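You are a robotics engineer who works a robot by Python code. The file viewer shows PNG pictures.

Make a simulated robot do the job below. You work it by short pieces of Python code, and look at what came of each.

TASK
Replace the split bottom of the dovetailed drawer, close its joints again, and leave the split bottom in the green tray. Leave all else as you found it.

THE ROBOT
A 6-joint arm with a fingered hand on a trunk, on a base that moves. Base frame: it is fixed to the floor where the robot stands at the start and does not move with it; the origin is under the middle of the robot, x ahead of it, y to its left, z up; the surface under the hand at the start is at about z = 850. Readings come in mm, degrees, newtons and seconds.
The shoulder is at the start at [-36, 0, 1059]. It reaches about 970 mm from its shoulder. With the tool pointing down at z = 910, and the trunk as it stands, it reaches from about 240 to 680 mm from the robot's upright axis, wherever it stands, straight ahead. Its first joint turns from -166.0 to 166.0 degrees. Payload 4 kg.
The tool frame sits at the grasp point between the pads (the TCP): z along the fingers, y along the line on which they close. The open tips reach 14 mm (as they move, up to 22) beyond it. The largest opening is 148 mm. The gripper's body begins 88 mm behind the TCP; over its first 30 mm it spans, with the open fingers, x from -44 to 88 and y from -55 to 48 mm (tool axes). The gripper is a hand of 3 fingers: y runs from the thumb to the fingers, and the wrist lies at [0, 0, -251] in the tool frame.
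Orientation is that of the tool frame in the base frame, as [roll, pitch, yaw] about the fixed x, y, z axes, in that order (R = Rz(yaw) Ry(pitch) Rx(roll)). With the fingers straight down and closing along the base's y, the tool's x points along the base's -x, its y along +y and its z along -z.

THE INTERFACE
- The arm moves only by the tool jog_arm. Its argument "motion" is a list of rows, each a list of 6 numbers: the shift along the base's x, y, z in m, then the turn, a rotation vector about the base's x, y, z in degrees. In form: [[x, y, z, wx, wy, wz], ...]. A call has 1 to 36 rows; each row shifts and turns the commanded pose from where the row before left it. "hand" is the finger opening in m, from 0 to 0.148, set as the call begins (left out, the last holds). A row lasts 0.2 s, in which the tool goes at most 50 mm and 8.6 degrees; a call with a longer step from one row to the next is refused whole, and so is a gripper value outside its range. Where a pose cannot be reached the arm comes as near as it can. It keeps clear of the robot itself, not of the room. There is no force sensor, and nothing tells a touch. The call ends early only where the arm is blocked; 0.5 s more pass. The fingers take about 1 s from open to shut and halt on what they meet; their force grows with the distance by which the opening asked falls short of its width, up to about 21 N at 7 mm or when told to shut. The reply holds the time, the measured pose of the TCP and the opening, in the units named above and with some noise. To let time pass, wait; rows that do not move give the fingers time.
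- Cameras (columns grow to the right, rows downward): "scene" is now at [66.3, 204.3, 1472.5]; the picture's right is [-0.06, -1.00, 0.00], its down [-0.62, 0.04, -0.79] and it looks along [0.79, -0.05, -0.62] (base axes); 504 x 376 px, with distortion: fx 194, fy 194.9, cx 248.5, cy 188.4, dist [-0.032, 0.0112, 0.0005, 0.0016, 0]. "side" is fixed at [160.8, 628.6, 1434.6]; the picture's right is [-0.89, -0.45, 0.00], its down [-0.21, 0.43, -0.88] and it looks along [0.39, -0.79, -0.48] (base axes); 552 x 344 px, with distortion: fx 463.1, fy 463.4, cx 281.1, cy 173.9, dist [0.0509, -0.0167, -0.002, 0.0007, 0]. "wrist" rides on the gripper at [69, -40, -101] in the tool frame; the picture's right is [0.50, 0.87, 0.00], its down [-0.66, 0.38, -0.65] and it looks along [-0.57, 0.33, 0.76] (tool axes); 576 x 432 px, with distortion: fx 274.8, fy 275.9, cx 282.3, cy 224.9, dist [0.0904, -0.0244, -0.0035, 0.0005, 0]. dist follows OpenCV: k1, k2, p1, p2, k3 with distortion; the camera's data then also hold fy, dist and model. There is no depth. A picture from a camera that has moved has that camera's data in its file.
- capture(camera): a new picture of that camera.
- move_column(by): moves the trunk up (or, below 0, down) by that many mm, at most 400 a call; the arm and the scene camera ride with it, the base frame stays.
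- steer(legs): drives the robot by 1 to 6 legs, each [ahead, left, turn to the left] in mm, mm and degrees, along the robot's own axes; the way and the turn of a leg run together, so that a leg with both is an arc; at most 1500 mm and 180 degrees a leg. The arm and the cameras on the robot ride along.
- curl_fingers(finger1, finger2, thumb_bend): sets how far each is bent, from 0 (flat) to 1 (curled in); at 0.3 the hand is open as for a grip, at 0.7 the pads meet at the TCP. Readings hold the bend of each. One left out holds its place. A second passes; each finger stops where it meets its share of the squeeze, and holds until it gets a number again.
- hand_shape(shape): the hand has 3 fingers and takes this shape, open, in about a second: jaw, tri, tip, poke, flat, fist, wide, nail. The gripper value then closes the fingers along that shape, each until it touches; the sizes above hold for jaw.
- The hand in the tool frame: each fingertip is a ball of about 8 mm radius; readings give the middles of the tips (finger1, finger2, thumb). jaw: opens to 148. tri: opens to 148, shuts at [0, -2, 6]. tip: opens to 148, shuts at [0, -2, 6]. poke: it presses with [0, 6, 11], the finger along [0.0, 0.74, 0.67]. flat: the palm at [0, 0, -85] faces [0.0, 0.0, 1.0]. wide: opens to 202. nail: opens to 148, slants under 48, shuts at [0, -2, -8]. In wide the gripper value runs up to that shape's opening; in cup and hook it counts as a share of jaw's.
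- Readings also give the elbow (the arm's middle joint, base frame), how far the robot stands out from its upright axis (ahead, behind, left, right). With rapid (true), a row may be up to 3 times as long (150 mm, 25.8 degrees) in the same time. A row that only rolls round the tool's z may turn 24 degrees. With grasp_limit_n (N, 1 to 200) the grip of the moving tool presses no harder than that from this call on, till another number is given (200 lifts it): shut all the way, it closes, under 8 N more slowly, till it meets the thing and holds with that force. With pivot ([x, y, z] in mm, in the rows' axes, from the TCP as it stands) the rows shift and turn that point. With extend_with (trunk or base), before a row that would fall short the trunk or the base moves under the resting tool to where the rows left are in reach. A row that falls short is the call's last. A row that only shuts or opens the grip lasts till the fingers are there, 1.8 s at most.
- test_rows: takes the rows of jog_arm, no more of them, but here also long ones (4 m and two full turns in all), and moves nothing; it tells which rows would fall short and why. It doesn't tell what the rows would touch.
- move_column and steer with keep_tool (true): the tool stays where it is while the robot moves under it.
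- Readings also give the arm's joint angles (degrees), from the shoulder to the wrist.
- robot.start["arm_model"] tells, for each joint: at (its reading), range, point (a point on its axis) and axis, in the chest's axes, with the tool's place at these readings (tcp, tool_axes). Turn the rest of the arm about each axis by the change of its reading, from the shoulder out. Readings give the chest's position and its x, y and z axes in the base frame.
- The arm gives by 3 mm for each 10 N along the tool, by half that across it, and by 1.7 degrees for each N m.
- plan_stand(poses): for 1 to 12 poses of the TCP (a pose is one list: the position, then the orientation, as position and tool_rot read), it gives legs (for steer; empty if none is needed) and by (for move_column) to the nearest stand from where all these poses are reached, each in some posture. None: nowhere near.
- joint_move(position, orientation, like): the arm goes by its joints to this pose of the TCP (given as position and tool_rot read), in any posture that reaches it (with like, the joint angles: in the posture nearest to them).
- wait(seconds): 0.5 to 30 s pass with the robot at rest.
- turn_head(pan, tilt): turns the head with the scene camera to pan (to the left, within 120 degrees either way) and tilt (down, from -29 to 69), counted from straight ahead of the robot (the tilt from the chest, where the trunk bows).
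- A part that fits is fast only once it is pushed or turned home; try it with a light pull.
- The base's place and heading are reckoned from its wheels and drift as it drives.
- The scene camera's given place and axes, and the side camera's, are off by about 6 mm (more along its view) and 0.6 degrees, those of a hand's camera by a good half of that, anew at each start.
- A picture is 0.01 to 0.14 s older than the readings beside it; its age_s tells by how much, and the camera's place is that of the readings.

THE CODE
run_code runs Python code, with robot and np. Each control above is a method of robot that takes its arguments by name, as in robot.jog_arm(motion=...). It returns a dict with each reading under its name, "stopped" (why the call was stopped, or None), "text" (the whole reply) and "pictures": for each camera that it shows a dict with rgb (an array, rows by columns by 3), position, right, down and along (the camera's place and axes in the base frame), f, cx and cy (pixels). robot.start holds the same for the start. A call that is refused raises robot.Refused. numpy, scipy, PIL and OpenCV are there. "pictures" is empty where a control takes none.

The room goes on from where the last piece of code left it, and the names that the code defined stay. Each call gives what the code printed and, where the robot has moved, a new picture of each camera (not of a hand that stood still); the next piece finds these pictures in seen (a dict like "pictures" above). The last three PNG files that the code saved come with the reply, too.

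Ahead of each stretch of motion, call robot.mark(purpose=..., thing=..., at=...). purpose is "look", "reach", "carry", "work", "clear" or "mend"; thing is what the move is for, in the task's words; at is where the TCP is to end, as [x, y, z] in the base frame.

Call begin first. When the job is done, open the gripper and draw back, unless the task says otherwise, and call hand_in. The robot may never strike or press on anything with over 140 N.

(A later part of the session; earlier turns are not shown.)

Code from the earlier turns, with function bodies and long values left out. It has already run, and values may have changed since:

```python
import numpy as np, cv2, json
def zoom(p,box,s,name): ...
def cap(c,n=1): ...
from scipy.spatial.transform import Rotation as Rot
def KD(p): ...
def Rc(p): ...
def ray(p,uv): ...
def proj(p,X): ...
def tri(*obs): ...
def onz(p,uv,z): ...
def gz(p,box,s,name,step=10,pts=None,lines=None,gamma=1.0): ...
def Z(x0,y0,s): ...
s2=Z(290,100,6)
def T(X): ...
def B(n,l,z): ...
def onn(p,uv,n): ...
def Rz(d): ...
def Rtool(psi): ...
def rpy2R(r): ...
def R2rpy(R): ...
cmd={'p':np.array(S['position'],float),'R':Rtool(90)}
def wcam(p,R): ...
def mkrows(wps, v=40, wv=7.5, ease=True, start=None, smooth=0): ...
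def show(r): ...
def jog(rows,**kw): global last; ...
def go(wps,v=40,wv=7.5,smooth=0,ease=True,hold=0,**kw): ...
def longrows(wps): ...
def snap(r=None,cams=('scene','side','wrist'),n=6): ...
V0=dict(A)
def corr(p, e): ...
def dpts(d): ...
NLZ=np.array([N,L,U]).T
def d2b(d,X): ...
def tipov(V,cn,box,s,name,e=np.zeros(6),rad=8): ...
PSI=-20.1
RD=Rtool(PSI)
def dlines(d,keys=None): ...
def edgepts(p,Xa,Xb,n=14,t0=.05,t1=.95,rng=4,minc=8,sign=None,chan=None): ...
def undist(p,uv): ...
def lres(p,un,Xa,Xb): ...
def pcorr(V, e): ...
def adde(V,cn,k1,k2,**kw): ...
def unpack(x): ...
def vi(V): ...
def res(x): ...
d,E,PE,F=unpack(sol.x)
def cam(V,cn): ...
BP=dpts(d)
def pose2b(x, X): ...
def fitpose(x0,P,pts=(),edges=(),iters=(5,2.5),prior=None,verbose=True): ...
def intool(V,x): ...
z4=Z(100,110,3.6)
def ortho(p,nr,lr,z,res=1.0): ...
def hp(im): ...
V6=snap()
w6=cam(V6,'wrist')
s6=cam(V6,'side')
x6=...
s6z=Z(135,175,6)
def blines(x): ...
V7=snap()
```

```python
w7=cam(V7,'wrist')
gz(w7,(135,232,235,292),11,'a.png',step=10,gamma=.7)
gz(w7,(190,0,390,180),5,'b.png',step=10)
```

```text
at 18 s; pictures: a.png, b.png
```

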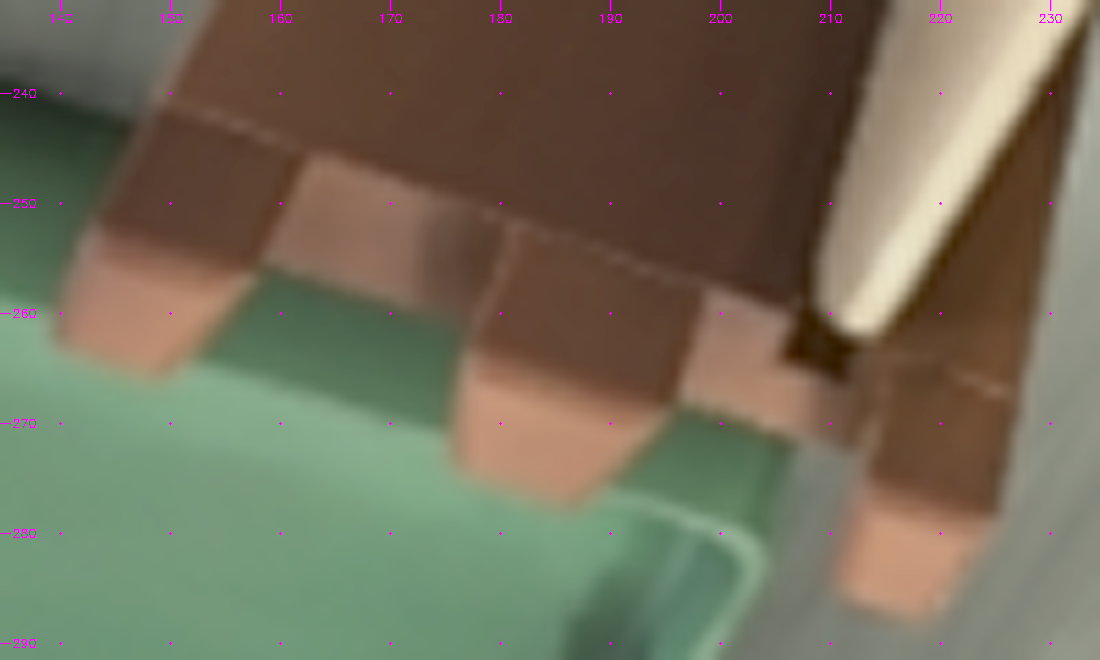

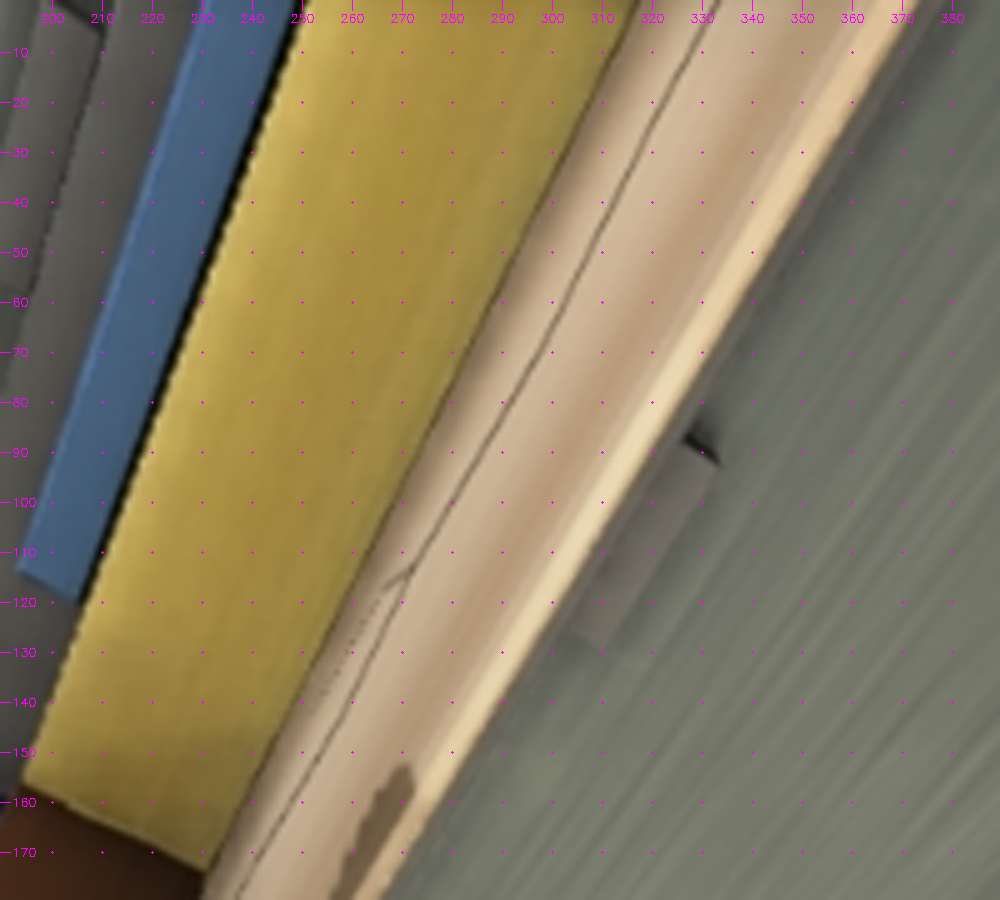

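```python
a_,w_,t_,H_=d['a'],d['w'],d['t'],d['H']
DP=dict(BP)
for s,k in((1,'L'),(-1,'R')):
    DP['SFl'+k]=(w_,s*a_,-t_); DP['LFt'+k]=(w_,s*a_,-H_+t_)
    for q,v in(('-r1',-d['r1']),('-r2',-d['r2']),('+r2',d['r2']),('+r1',d['r1'])): DP[q+'l'+k]=(v,s*a_,-t_)
    DP['ONl'+k]=(-w_,s*(a_+d['t2']),-t_); DP['ONb'+k]=(-w_,s*(a_+d['t2']),-H_); DP['OFl'+k]=(w_,s*(a_+d['t2']),-t_); DP['OFb'+k]=(w_,s*(a_+d['t2']),-H_)
z7=Z(135,232,11); z7b=Z(190,0,5)
pts7=[(w7,k,z7(*uv),.4) for k,uv in {'SNlR':(158,104),'SFlR':(1015,393),'-r1lR':(310,152),'-r2lR':(512,224),'+r2lR':(705,287)}.items()]+[(w7,'LNtR',z7b(22,777),.5)]
x7=fitpose([440,290,1029,0,0,0],DP,pts=pts7,edges=[(w7,'LNtL','LNtR',dict(n=20,t0=.3,rng=2)),(w7,'SNlR','LNtR',dict(rng=2)),(w7,'SFlR','LFtR',dict(t0=.03,t1=.2,n=5,rng=2)),(w7,'LNtR','ICR',dict(n=6,rng=2))],iters=(4,2),prior=[5,5,1.5,.15,.15,.3])
def b2pose(x,X): return ((np.array(X)@NLZ-x[:3])@(Rot.from_rotvec(x[3:],degrees=True).as_matrix()@Rz(d['yaw'])))
def onplane(p,uv,x,axis,val):
    o,dd=ray(p,uv); o1=b2pose(x,o); d1=b2pose(x,o+dd)-o1; return (o1+d1*(val-o1[axis])/d1[axis]).round(2)
for uv in[(800,308),(778,355),(848,382)]: print('groove',onplane(w7,z7(*uv),x7,2,-t_))
for zt in (-6.,-7.):
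  for uv in[z7(840,325),z7(885,328),z7(1045,0),z7(1090,5),z7b(878,0),z7b(922,0),z7b(545,540),z7b(578,540)]: print('top',onplane(w7,uv,x7,2,zt),end=' ')
  print()
for uv in[z7b(640,0),z7b(420,440),z7b(207,872)]: print('foot',onplane(w7,uv,x7,2,-H_+t_))
for uv in[z7(815,270),z7(880,0)]: print('side',onplane(w7,uv,x7,1,-a_))
s7=cam(V7,'side')
for uv in [(186,391),(745,121),(772,133)]: print('sidecam',onplane(s6,s6z(*uv),np.array([441.4,290.9,1028.6,0,0,0]),0,14.5))
print(intool(V7,x7))
```

```text
SNlR [ 0.1 -0.4]   SFlR [0.4 0.2]   -r1lR [0.9 0.2]   -r2lR [-0.1 -0.4]   +r2lR [0.8 0.2]   LNtR [-0.6  1. ]
   LNtL LNtR [-0.1, 0.0, -0.0, -0.0, 0.0, 0.0, -0.0, 0.0, -0.0, 0.1, 0.1, 0.0, 0.0, 0.1, 0.1, -0.0, 0.0, -0.1, 0.1, 0.1]
   SNlR LNtR [0.4, 0.3, 0.2, 0.1, 0.2, 0.2, 0.2, 0.3, 0.3, -0.5, -0.5, -0.4, -0.5, 0.7]
   SFlR LFtR [0.1, 0.1, -0.0, -0.1, -0.0]
   LNtR ICR [-0.2, -0.0, 0.3, -0.1, -0.1, 0.1]
pose [4.40330e+02 2.89210e+02 1.02752e+03 1.60000e-01 1.10000e-01 1.70000e-01] +- [0.3  0.81 0.59 0.25 0.12 0.12]
groove [ 12.47 -96.36 -11.39]
groove [  12.82 -101.67  -11.39]
groove [  17.98 -101.98  -11.39]
top [ 14.22 -90.37  -6.  ] top [ 16.88 -89.2   -6.  ] top [ 14.63 -56.92  -6.  ] top [ 17.11 -55.95  -6.  ] top [14.2  74.71 -6.  ] top [17.02 76.25 -6.  ] top [12.66 31.57 -6.  ] top [15.33 33.08 -6.  ] 
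top [ 14.45 -91.54  -7.  ] top [ 17.12 -90.35  -7.  ] top [ 14.85 -57.84  -7.  ] top [ 17.35 -56.86  -7.  ] top [14.42 74.77 -7.  ] top [17.26 76.32 -7.  ] top [12.87 31.31 -7.  ] top [15.56 32.84 -7.  ] 
foot [  13.07   66.28 -136.94]
foot [  12.32    0.75 -136.94]
foot [  12.7   -97.38 -136.94]
side [ 12.94 -97.45 -15.96]
side [ 12.18 -97.45 -43.37]
sidecam [14.5  92.52 -6.91]
sidecam [ 14.5  -88.54  -5.28]
sidecam [ 14.5  -98.59 -13.52]
[ -2.55 -18.68  34.28]
at 18 s; pictures: none, as the robot has not moved
```

```python
r=go([(B(458.6,289.8,1010),RD)],v=14,hand=0.05)
V8a=snap(cams=('wrist','side'),n=4)
r=jog([[0.]*6],hand=0.0)
V8=snap()
gz(V8['side'],(135,150,310,290),6,'a.png',step=0)
```

```text
t 19.8 stopped None | pos [ 529.4  122.  1008.7] nlz [ 458.8  290.9 1008.7] cmd [ 458.6  289.8 1010. ] | rot err(nlz) [0.  0.2 0. ] | grip 48.0
  tips [[25.3, 15.4, 5.4], [-25.4, 14.0, 4.8], [0.3, -31.5, 6.2]] bend [0.59, 0.59, 0.57] joints [-13.1, 24.6, 0.0, 76.1, -2.3, 69.7, 33.9] base [-2.3, -1.6, 0.1] chest [-65.4, -0.4, 1063.7]
t 21.7 stopped None | pos [ 529.6  121.9 1008.3] nlz [ 459.   290.9 1008.3] cmd [ 458.6  289.8 1010. ] | rot err(nlz) [0.  0.2 0. ] | grip 4.0
  tips [[5.4, 3.1, 5.8], [-5.1, 4.4, 4.8], [-0.2, -10.9, 6.5]] bend [0.71, 0.71, 0.68] joints [-13.1, 24.6, 0.0, 76.1, -2.3, 69.6, 33.9] base [-2.3, -1.6, 0.1] chest [-65.3, -0.4, 1063.7]
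at 22 s; pictures: scene, wrist, side, a.png
```

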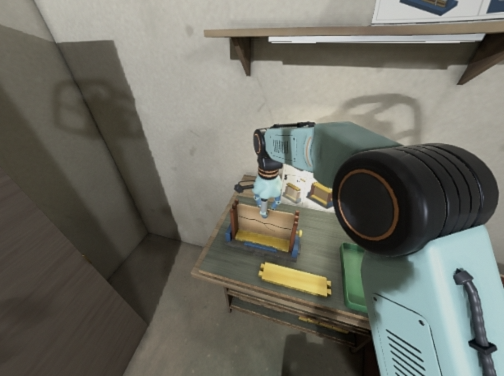

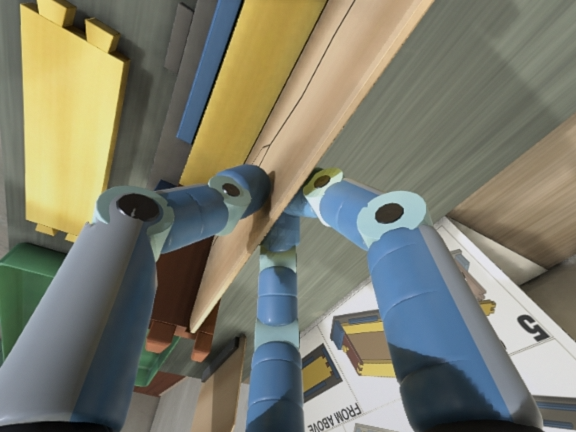

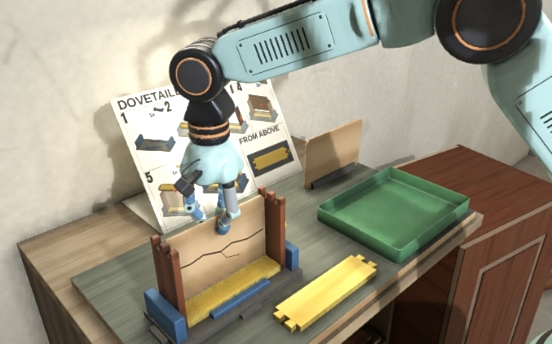

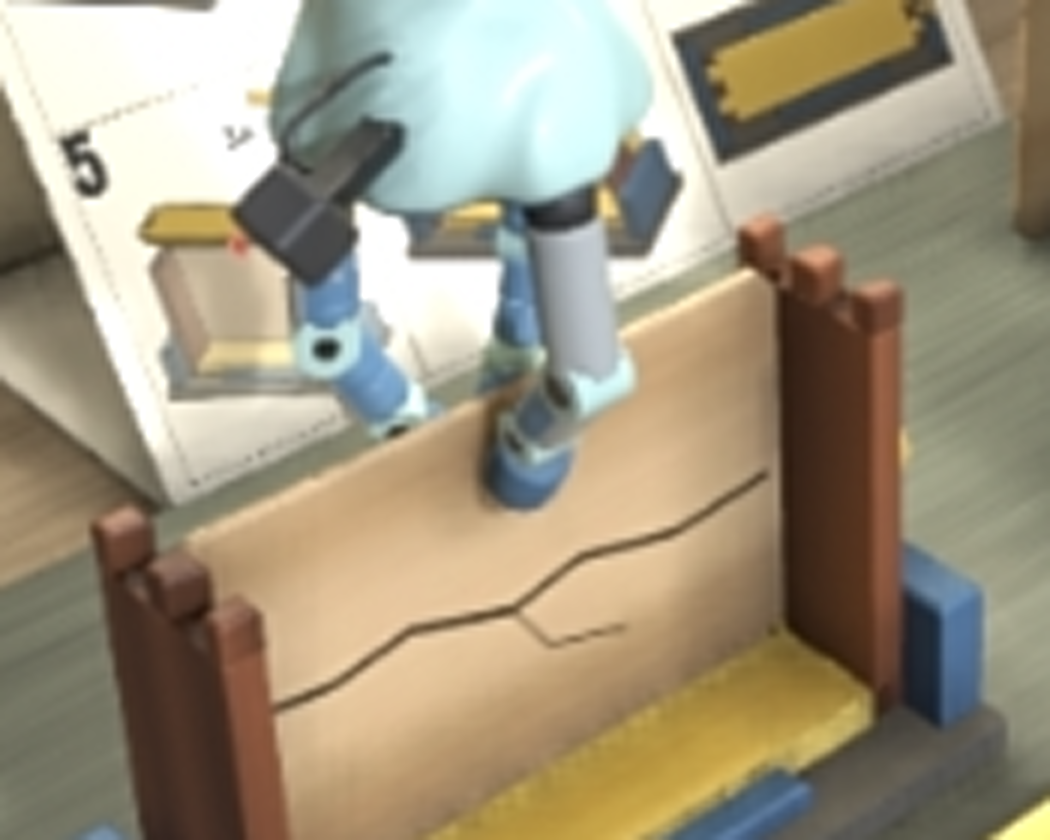

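```python
robot.mark(purpose='work',thing='split bottom (draw it out of the grooves)',at=B(459,290,1170).tolist())
r=jog([[0,0,z/1000,0,0,0] for z in (2,3,4,5,6,6,4)])
V9=snap()
gz(V9['side'],(135,130,310,344),5,'a.png',step=0)
```

```text
t 23.4 stopped None | pos [ 530.   123.3 1041.6] nlz [ 459.   292.3 1041.6] cmd [ 458.6  289.8 1040. ] | rot err(nlz) [0.  0.2 0. ] | grip 4.1
  tips [[5.4, 3.1, 5.8], [-5.1, 4.4, 4.8], [0.8, -9.9, 4.6]] bend [0.71, 0.71, 0.68] joints [-13.2, 23.5, 0.0, 72.7, -2.3, 74.1, 33.8] base [-2.3, -1.6, 0.1] chest [-65.3, -0.4, 1063.7]
at 23 s; pictures: scene, wrist, side, a.png
```

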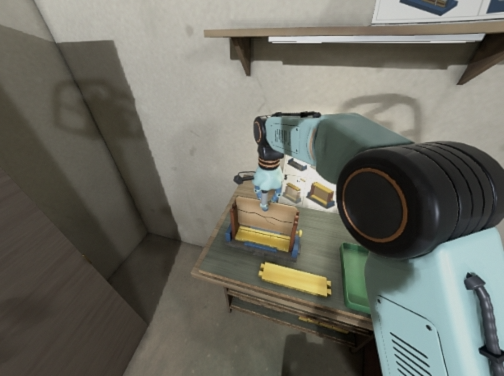

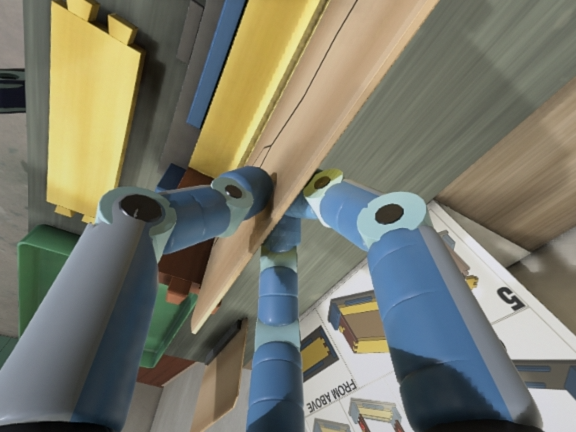

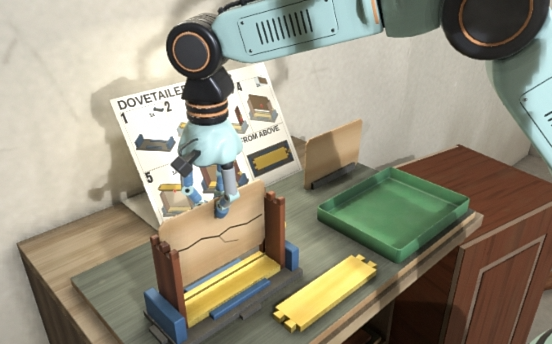

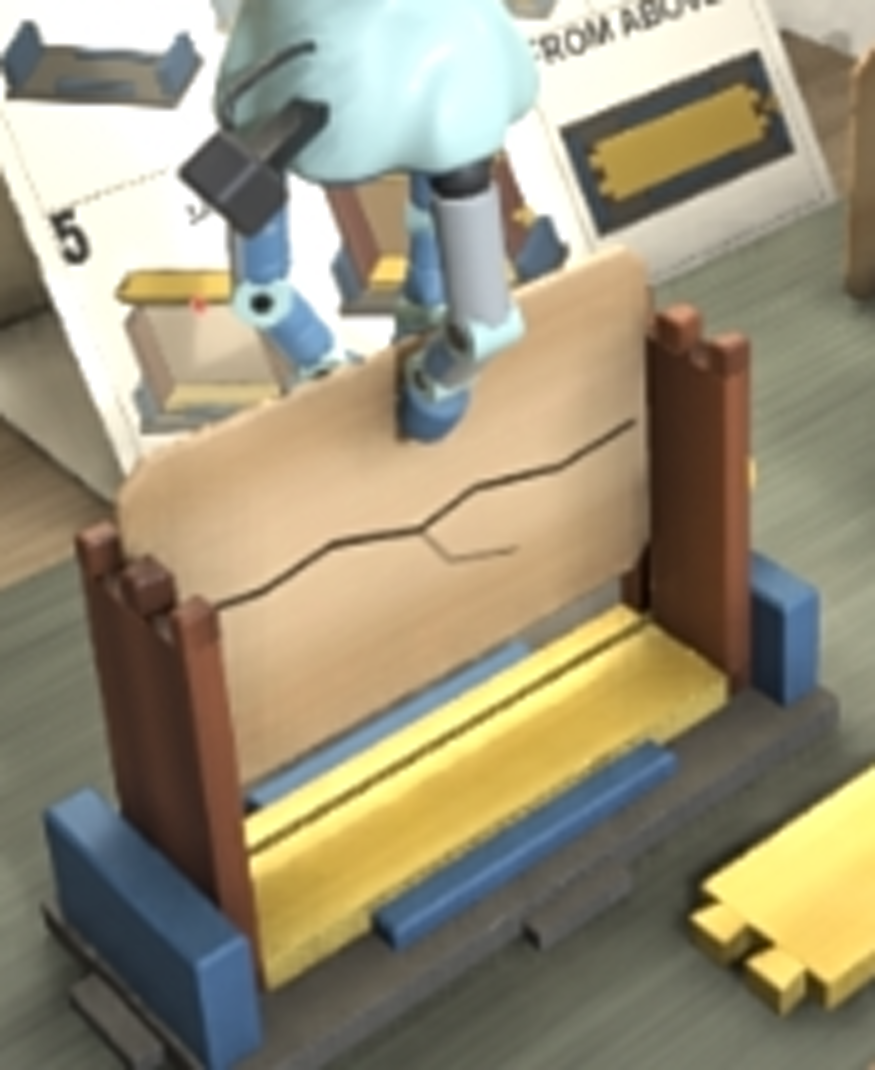

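```python
r=go([(B(458.6,289.8,1130),RD)],v=15)
V10=snap()
gz(V10['side'],(135,90,310,280),5.5,'a.png',step=0)
gz(V10['wrist'],(130,0,450,350),3,'b.png',step=20)
```

```text
t 25.4 stopped None | pos [ 529.4  120.8 1130.3] nlz [ 459.2  289.8 1130.3] cmd [ 458.6  289.8 1130. ] | rot err(nlz) [ 0.   0.2 -0.1] | grip 4.1
  tips [[6.5, 4.3, 4.2], [-5.1, 4.4, 4.8], [0.8, -9.9, 4.6]] bend [0.71, 0.71, 0.68] joints [-13.5, 22.6, 0.0, 59.5, -2.2, 88.3, 33.5] base [-2.3, -1.6, 0.1] chest [-65.3, -0.4, 1063.7]
at 25 s; pictures: scene, wrist, side, a.png, b.png
```

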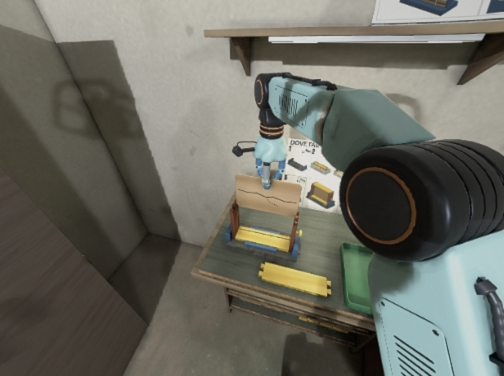

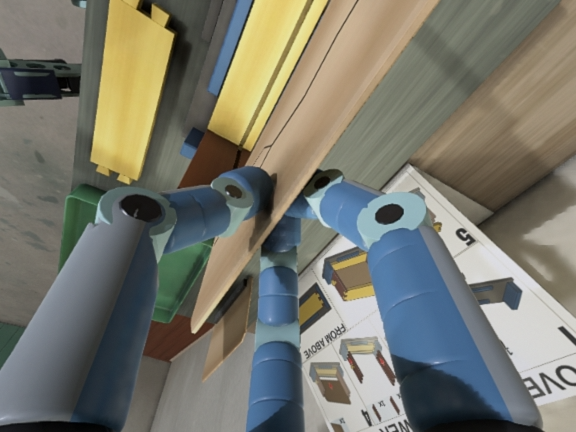

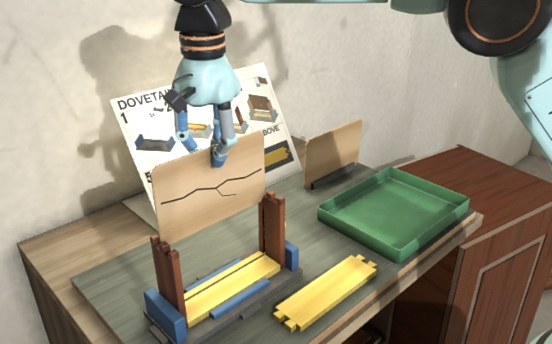

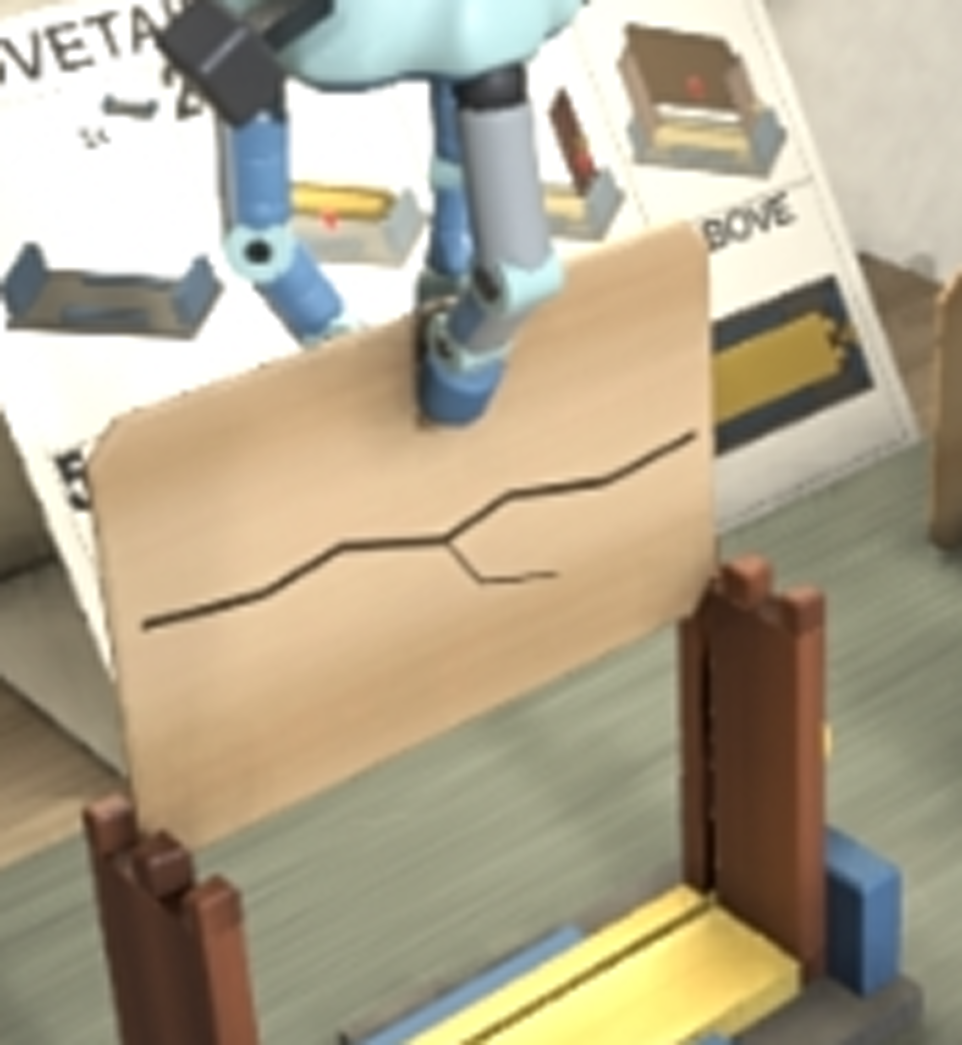

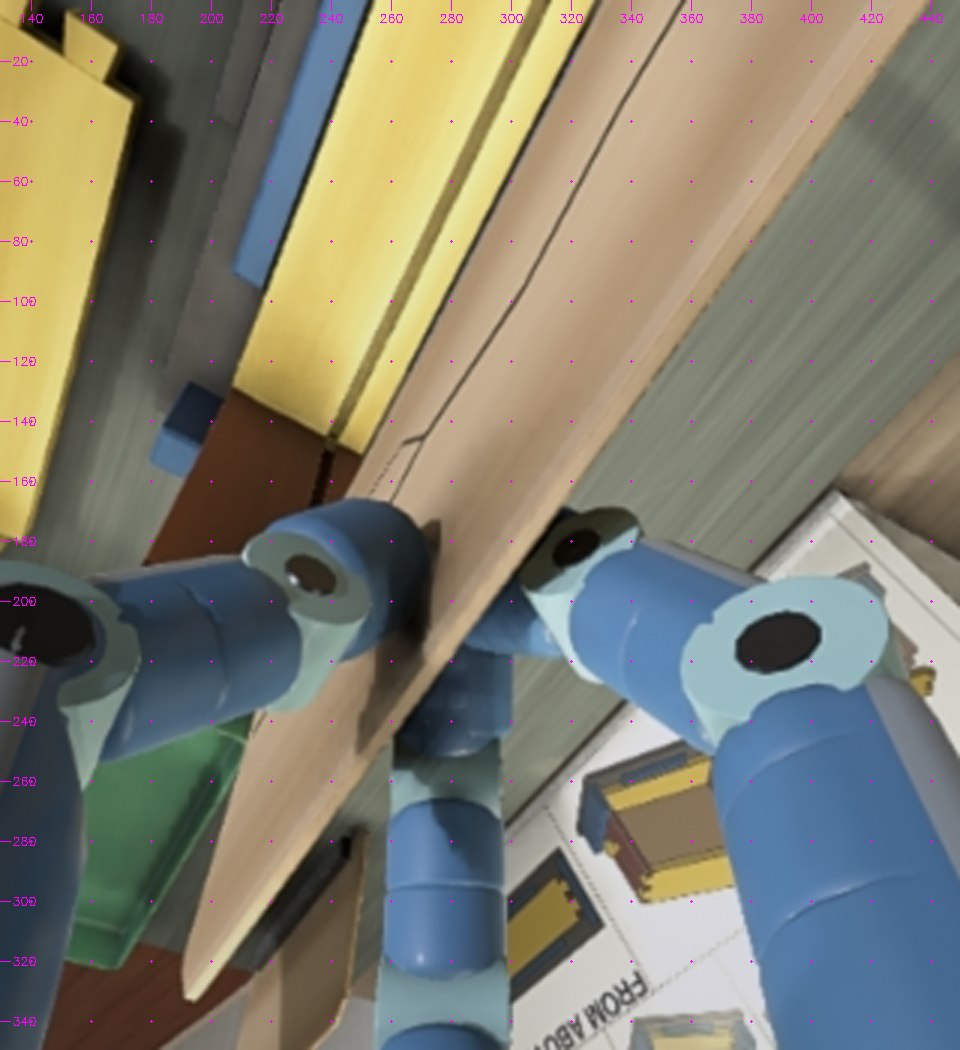

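```python
ND=np.array([np.cos(np.radians(PSI)),np.sin(np.radians(PSI)),0]); LD=np.array([-ND[1],ND[0],0])
def Rtilt(phi): return Rot.from_rotvec(-LD*phi,degrees=True).as_matrix()@RD
print(T(Rtilt(45)[:,2]*100),T(Rtilt(45)[:,1]*100))
wps=[(B(458.6,289.8,1172),RD),(B(400,40,1168),Rtilt(10)),(B(382,-118,1060),Rtilt(35)),(B(382,-118,1005),Rtilt(45)),(B(382,-118,963),Rtilt(45)),(B(372,-118,945),Rtilt(45)),(B(400,-118,960),Rtilt(15))]
print(robot.test_rows(motion=longrows(wps))['text'])
w0=cam(V0,'wrist')
gz(w0,(50,0,470,240),3,'a.png',step=20)
for z in (868,871,874):
    print(z,[T(onz(w0,uv,z)) for uv in [(285,203),(430,105),(93,28)]],[T(onz(cam(V0,'side'),s2(*uv),z)) for uv in [(592,462),(222,668),(1008,637)]])
```

```text
[ 70.7  -0.9 -70.7] [70.7 -0.9 70.7]
would fall short: row 5, 6 (row 5: joint 3 at its end (1 is at the shoulder); short by 9.0 mm and 0.0 degrees; another posture of the arm reaches the last pose; with extend_with the robot looks for a place from which the rows are in reach)
fingertips at the last pose, as now bent (base frame): [[346.0, -240.0, 958.0], [342.0, -250.0, 957.0], [331.0, -241.0, 953.0]]
868 [array([480.2,   8.5, 868. ]), array([284.6,  12.1, 868. ]), array([ 487.9, -244.7,  868. ])] [array([ 487.4, -257.2,  868. ]), array([491.8, -27.5, 868. ]), array([ 301.8, -254.6,  868. ])]
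871 [array([478.8,   6.8, 871. ]), array([285.1,  10.4, 871. ]), array([ 486.4, -243.9,  871. ])] [array([ 484.5, -252.5,  871. ]), array([488.9, -24. , 871. ]), array([ 299.9, -249.9,  871. ])]
874 [array([477.4,   5.1, 874. ]), array([285.6,   8.7, 874. ]), array([ 485. , -243.1,  874. ])] [array([ 481.6, -247.7,  874. ]), array([485.9, -20.3, 874. ]), array([ 298. , -245.1,  874. ])]
at 25 s; pictures: scene, wrist, side, a.png
```

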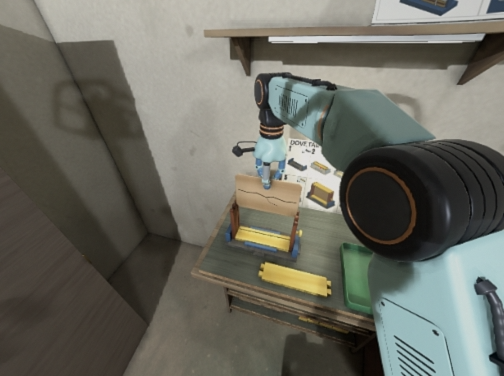

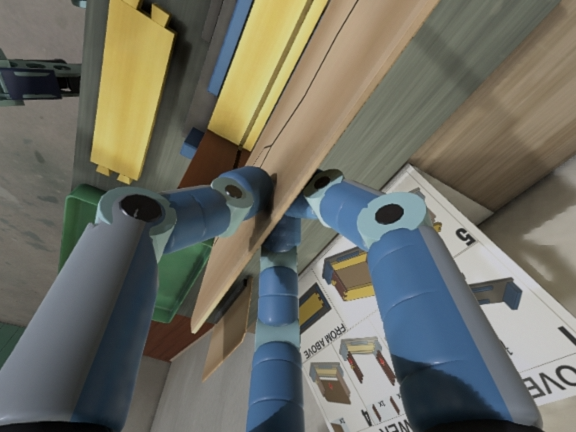

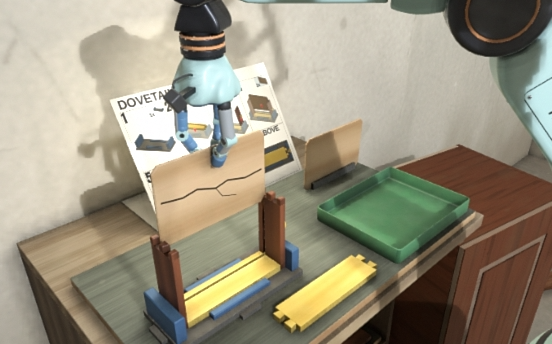

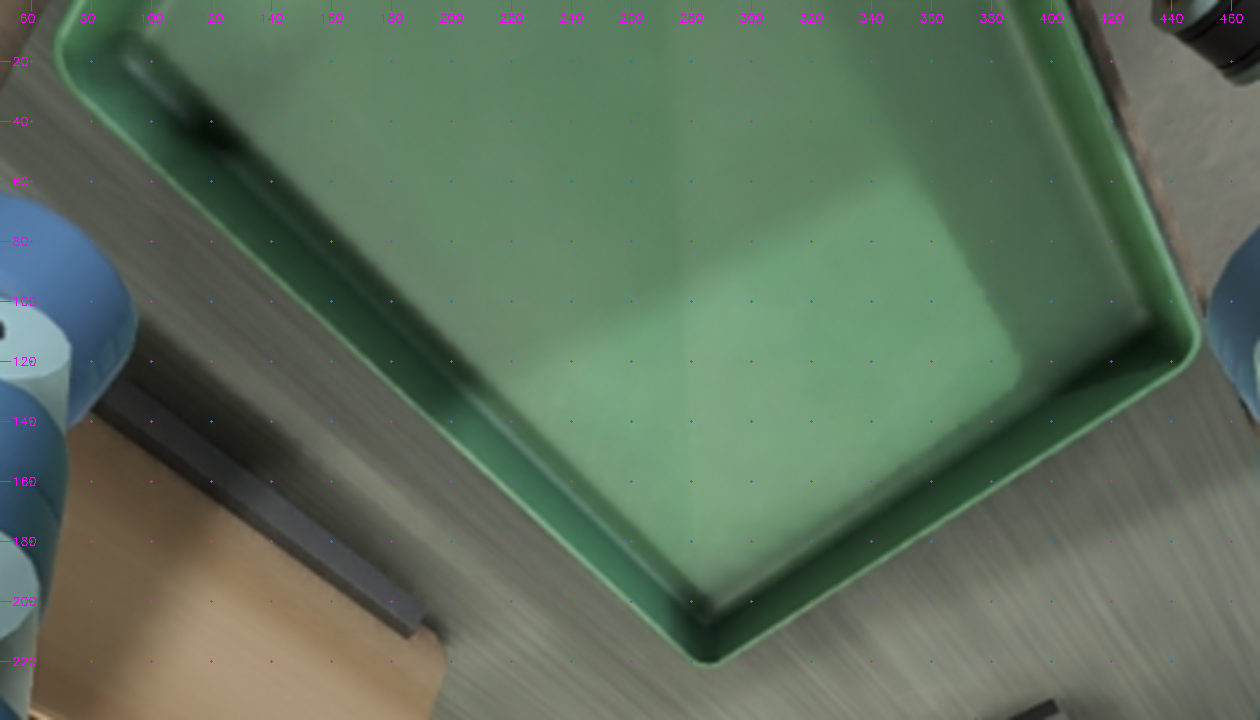

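```python
wps=[(B(458.6,289.8,1174),RD),(B(410,40,1168),Rtilt(10)),(B(396,-118,1060),Rtilt(33)),(B(394,-118,1000),Rtilt(38))]
t=robot.test_rows(motion=longrows(wps+[(B(394,-118,971),Rtilt(38)),(B(381,-118,940),Rtilt(38)),(B(385,-118,1040),Rtilt(25))]))['text']; print(t)
if t.startswith('every'):
    robot.mark(purpose='carry',thing='split bottom (into the green tray)',at=B(394,-118,971).tolist())
    rows=[[0,0,z/1000,0,0,0] for z in (8,12,14)]
    st=(cmd['p']+[0,0,34],cmd['R'])
    rows+=mkrows(wps,v=30,wv=5,smooth=18,start=st)
    r=jog(rows)
    V11=snap()
    gz(V11['side'],(300,110,490,280),6,'a.png',step=0)
```

```text
every row is in reach
fingertips at the last pose, as now bent (base frame): [[332.0, -235.0, 1038.0], [329.0, -245.0, 1038.0], [318.0, -236.0, 1032.0]]
t 30.3 stopped None | pos [ 335.1 -241.5 1001.8] nlz [ 396.3 -116.5 1001.8] cmd [ 394. -118. 1000.] | rot err(nlz) [ 0.  0. -0.] | grip 4.0
  tips [[6.5, 4.3, 4.2], [-4.3, 3.5, 4.6], [0.8, -9.9, 4.6]] bend [0.71, 0.71, 0.68] joints [43.6, -7.4, 0.0, 138.5, 77.1, 20.1, -90.6] base [-2.3, -1.6, 0.1] chest [-65.4, -0.4, 1063.7]
at 30 s; pictures: scene, wrist, side, a.png
```

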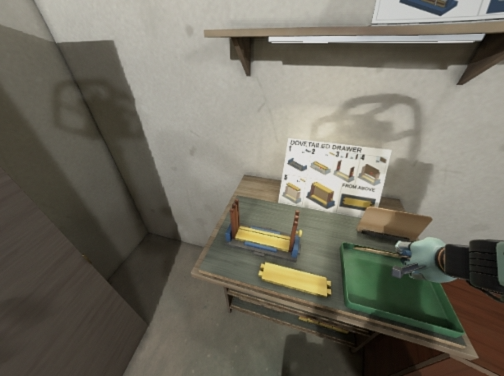

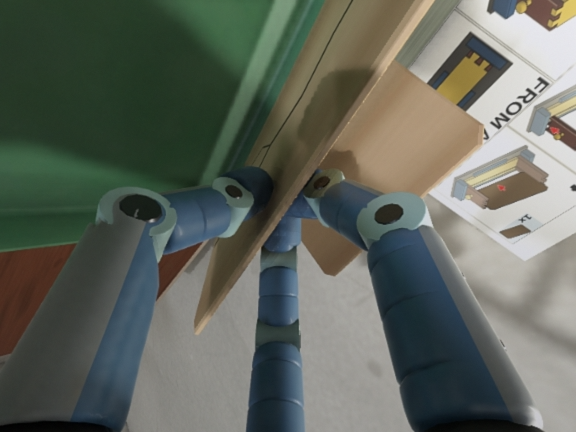

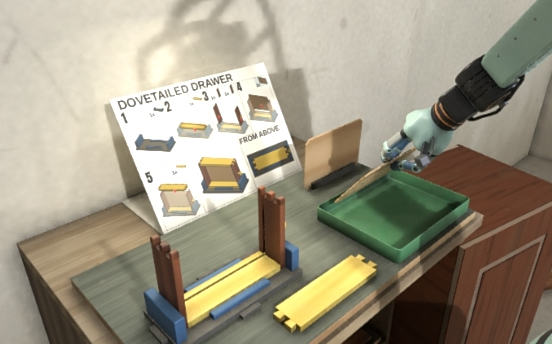

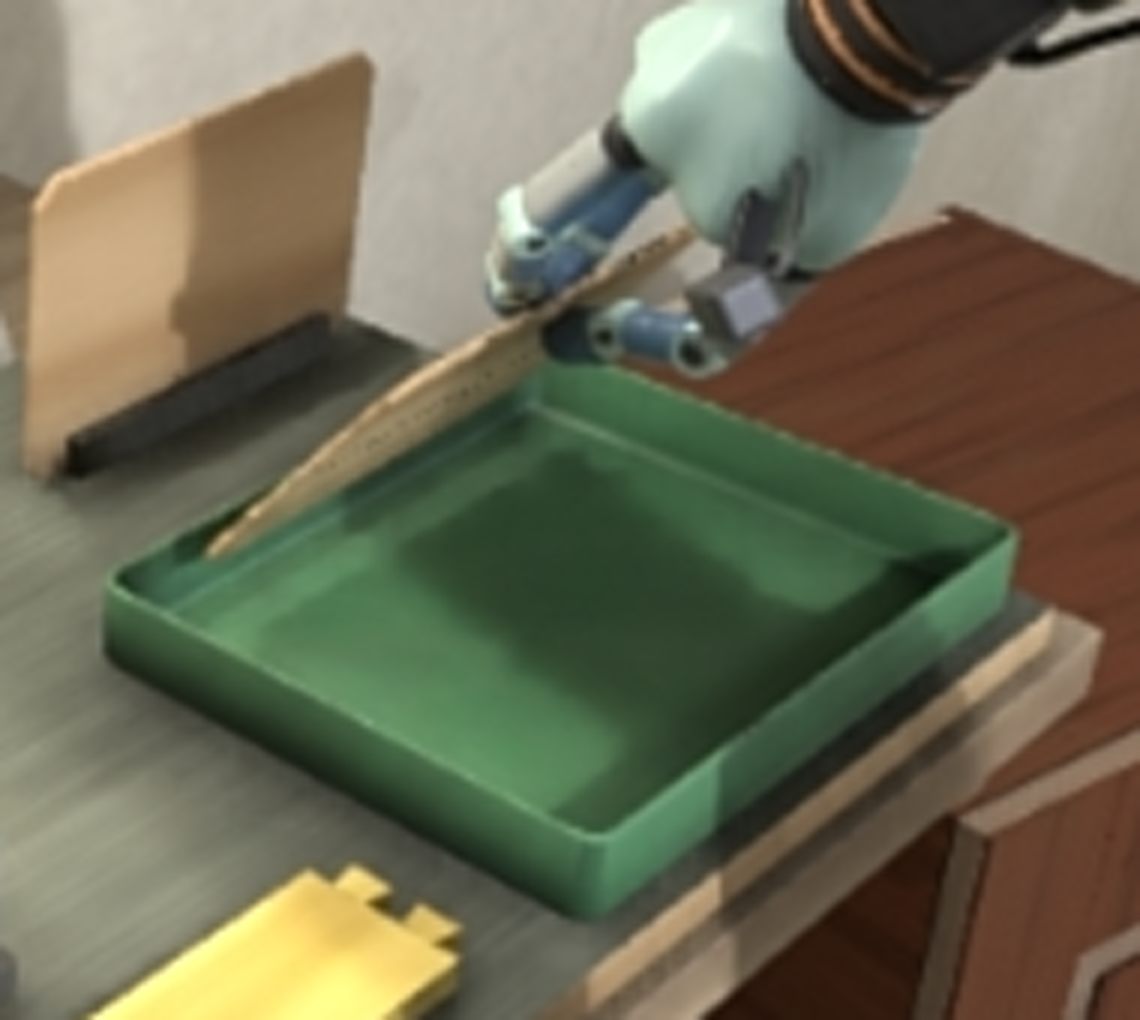

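```python
def ppts(A=101.5,Hh=137,c=10,h=1.6):
    P={}
    for s,k in((1,'L'),(-1,'R')):
        for f,kk in((-1,'n'),(1,'f')):
            P['T'+k+kk]=(f*h,s*(A-c),0);P['U'+k+kk]=(f*h,s*A,-c);P['D'+k+kk]=(f*h,s*A,-Hh+c);P['B'+k+kk]=(f*h,s*(A-c),-Hh)
    return P
PP=ppts()
def plines(x,P=None,f='n'):
    P=P or PP; ch=['TL','TR','UR','DR','BR','BL','DL','UL','TL']
    return [(pose2b(x,P[ch[i]+f])[0],pose2b(x,P[ch[i+1]+f])[0]) for i in range(8)]+[(pose2b(x,P['TLf'])[0],pose2b(x,P['TRf'])[0])]
def pedges(V,side=True,wrist=True,scene=False):
    e=[]
    if wrist:
        w=cam(V,'wrist')
        e+=[(w,'TLf','TRf',dict(t0=.2,t1=.46,n=10)),(w,'TLf','TRf',dict(t0=.72,t1=.97,n=8)),(w,'BLn','BRn',dict(t0=.15,t1=.8,n=16)),(w,'URn','DRn',dict(t0=.03,t1=.6,n=8))]
    if side:
        s=cam(V,'side')
        e+=[(s,'TLf','TRf',dict(t0=.03,t1=.3,n=6,s=.7)),(s,'TLf','TRf',dict(t0=.75,t1=.97,n=5,s=.7)),(s,'BLn','BRn',dict(t0=.15,t1=.9,n=12,s=.7)),(s,'URn','DRn',dict(t0=.05,t1=.8,n=8,s=.7)),(s,'ULf','DLf',dict(t0=.05,t1=.8,n=8,s=.7))]
    return e
xp10=fitpose([455.8,289.5,1142.5,0,0,0],PP,edges=pedges(V10),iters=(4,2,2))
print(intool(V10,xp10))
gz(cam(V10,'side'),(135,110,290,260),6,'a.png',step=0,lines=plines(xp10))
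gz(cam(V10,'wrist'),(170,0,450,350),3,'b.png',step=0,lines=plines(xp10))
def carry(V,x,V2):
    M=V2['R']@V['R'].T; c=V2['tcp']+M@(pose2b(x,[0,0,0])[0]-V['tcp'])
    Q=NLZ.T@M@NLZ@Rot.from_rotvec(x[3:],degrees=True).as_matrix()
    return np.r_[c@NLZ,Rot.from_matrix(Q).as_rotvec(degrees=True)]
xp11=fitpose(carry(V10,xp10,V11),PP,edges=pedges(V11,side=False),iters=(5,2,2),prior=[2,2,2,2,3,2])
for k in('BLn','BRn','DLn','DRn','TLn','TRn'): print(k,T(pose2b(xp11,PP[k])[0]))
gz(cam(V11,'side'),(300,110,490,280),6,'c.png',step=0,lines=plines(xp11))
```

```text
TLf TRf [0.2, 0.2, 0.2, 0.2, 0.2, -0.7, -0.6, -0.5, -0.4, -0.3]
   TLf TRf [-0.1, 0.0, -0.0, -0.1, 0.1, 0.1, 0.1, 0.2]
   BLn BRn [-0.2, -0.2, -0.1, -0.1, -0.0, 0.0, 0.1, 0.1, 0.2, 0.2, 0.3, 0.2, 0.3, -1.2, -1.0]
   URn DRn [-0.2, -0.1, -0.1, -0.1, 0.1, 0.3, 0.0, 0.1]
   TLf TRf [-0.2, 0.0, 0.0, 0.2, -0.3]
   TLf TRf [-1.4, -1.5, 0.7, 0.6]
   URn DRn [0.4, 0.4, 0.3, 0.3, 0.2, 0.1, -0.2, -0.0]
   ULf DLf [0.1, -0.3, 0.1, -0.1, 1.3, -1.3, -1.3, -1.0]
pose [ 4.55080e+02  2.90900e+02  1.14357e+03  6.10000e-01 -9.00000e-02
  2.80000e-01] +- [0.21 0.53 0.52 0.24 0.08 0.09]
[  1.06  -4.2  -13.25]

   TLf TRf [0.3, 0.3, 0.2, 0.3, -1.2, -1.1, -0.6, -0.3, -0.0, -0.6]
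   TLf TRf [-0.2, -0.0, -0.1, 0.3, 0.2, 0.0, 0.1, 0.1]
   BLn BRn [-0.2, 0.1, -0.0, -0.0, -0.0, -0.1, 0.1, -0.1, 0.0, 0.0, -0.1, 0.1, 0.1, 0.0, 0.0]
   URn DRn [0.2, 0.0, 0.1, 0.0, -0.2, -0.1, -0.3, 0.8]
pose [ 3.85400e+02 -1.14900e+02  1.00815e+03 -1.22000e+00 -3.77300e+01
  7.00000e-01] +- [1.28 1.96 0.76 0.47 0.16 0.36]
BLn [468.5 -25.6 897.4]
BRn [ 467.5 -208.6  900.3]
DLn [462.4 -15.4 905.1]
DRn [ 461.3 -218.4  908.4]
TLn [ 384.6  -23.4 1005.7]
TRn [ 383.6 -206.4 1008.6]
at 30 s; pictures: a.png, b.png, c.png
```

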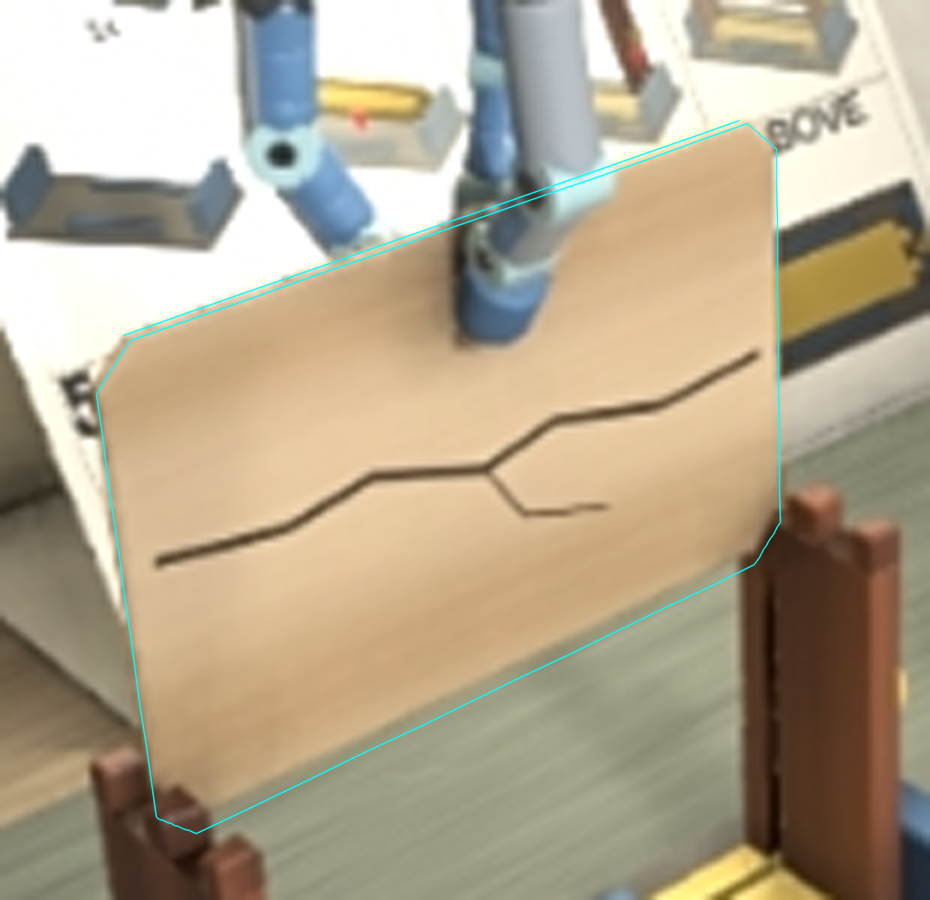

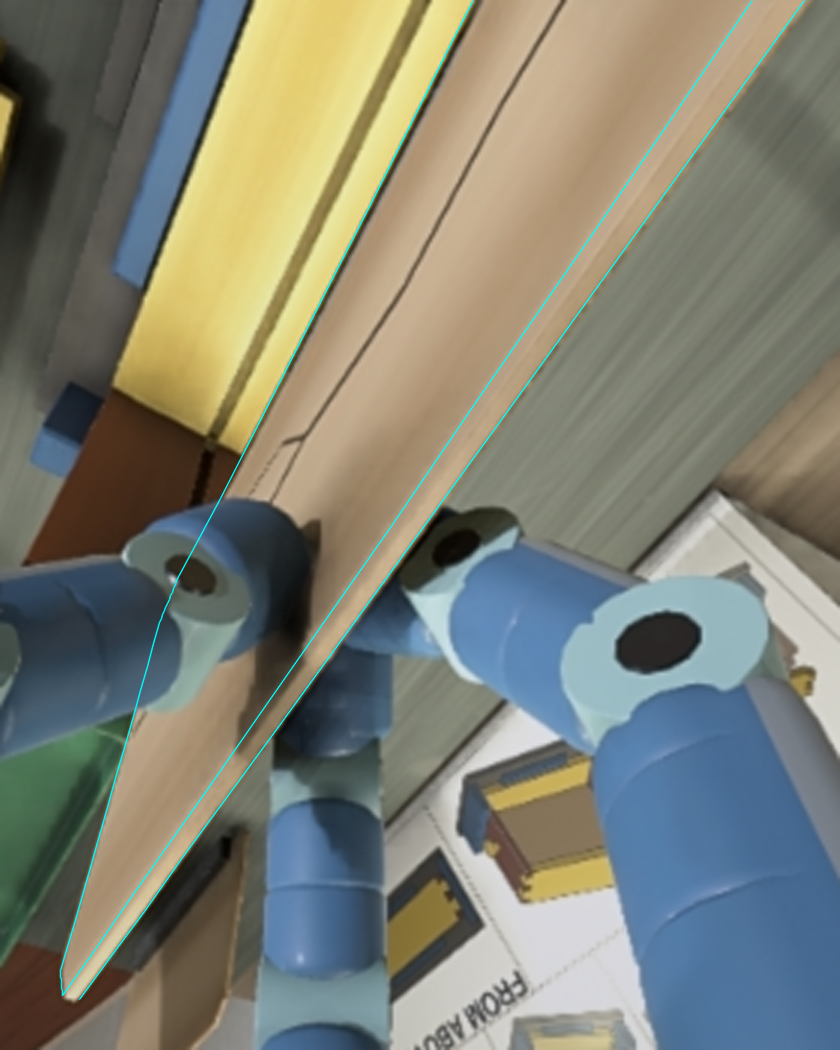

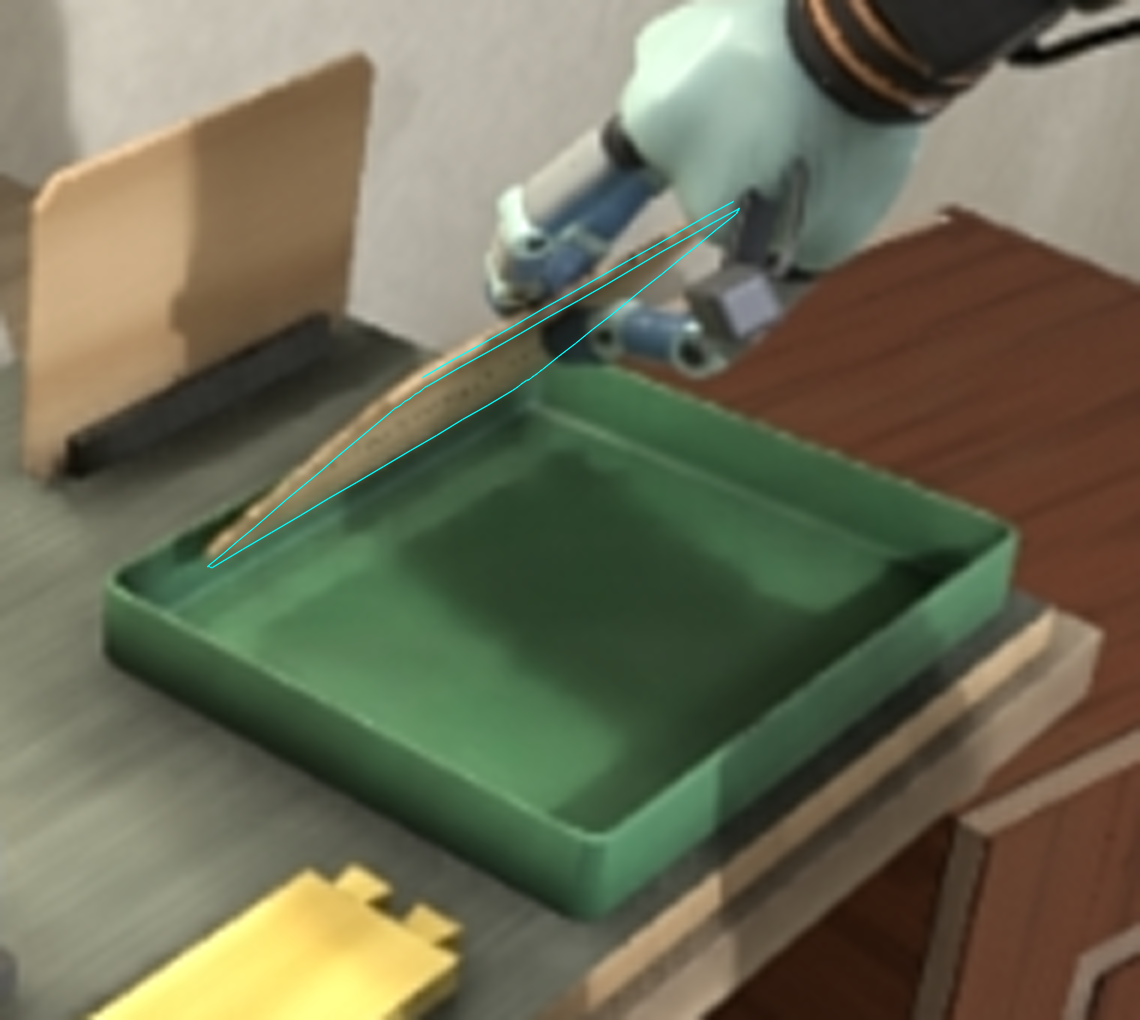

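```python
R38=Rtilt(38)
r=go([(B(396,-118,968.5),R38)],v=10)
robot.mark(purpose='clear',thing='split bottom (let it down flat in the green tray)',at=B(384,-118,941).tolist())
rows=mkrows([(B(396,-118,958),R38),(B(393,-118,944),R38),(B(384,-118,941),R38)],v=4.5,ease=False)
r=jog(rows,hand=0.148)
V12=snap()
gz(V12['side'],(300,110,490,280),6,'a.png',step=0)
```

```text
t 31.5 stopped None | pos [ 334.9 -242.1  970.2] nlz [ 396.3 -117.1  970.2] cmd [ 396.  -118.   968.5] | rot err(nlz) [ 0. -0. -0.] | grip 4.0
  tips [[6.5, 4.3, 4.2], [-4.3, 3.5, 4.6], [0.8, -9.9, 4.6]] bend [0.71, 0.71, 0.68] joints [42.9, -3.3, 0.0, 140.9, 96.0, 19.2, -110.0] base [-2.3, -1.6, 0.1] chest [-65.3, -0.4, 1063.7]
t 33.4 stopped None | pos [ 323.5 -237.5  940.8] nlz [ 384.  -116.6  940.8] cmd [ 384. -118.  941.] | rot err(nlz) [-0.  -0.1 -0. ] | grip 147.3
  tips [[70.6, 41.3, 5.6], [-71.0, 40.3, 6.1], [0.2, -82.3, 6.5]] bend [0.3, 0.3, 0.3] joints [43.1, -0.2, 0.0, 144.3, 113.1, 21.0, -128.4] base [-2.3, -1.6, 0.1] chest [-65.3, -0.4, 1063.7]
at 33 s; pictures: scene, wrist, side, a.png
```

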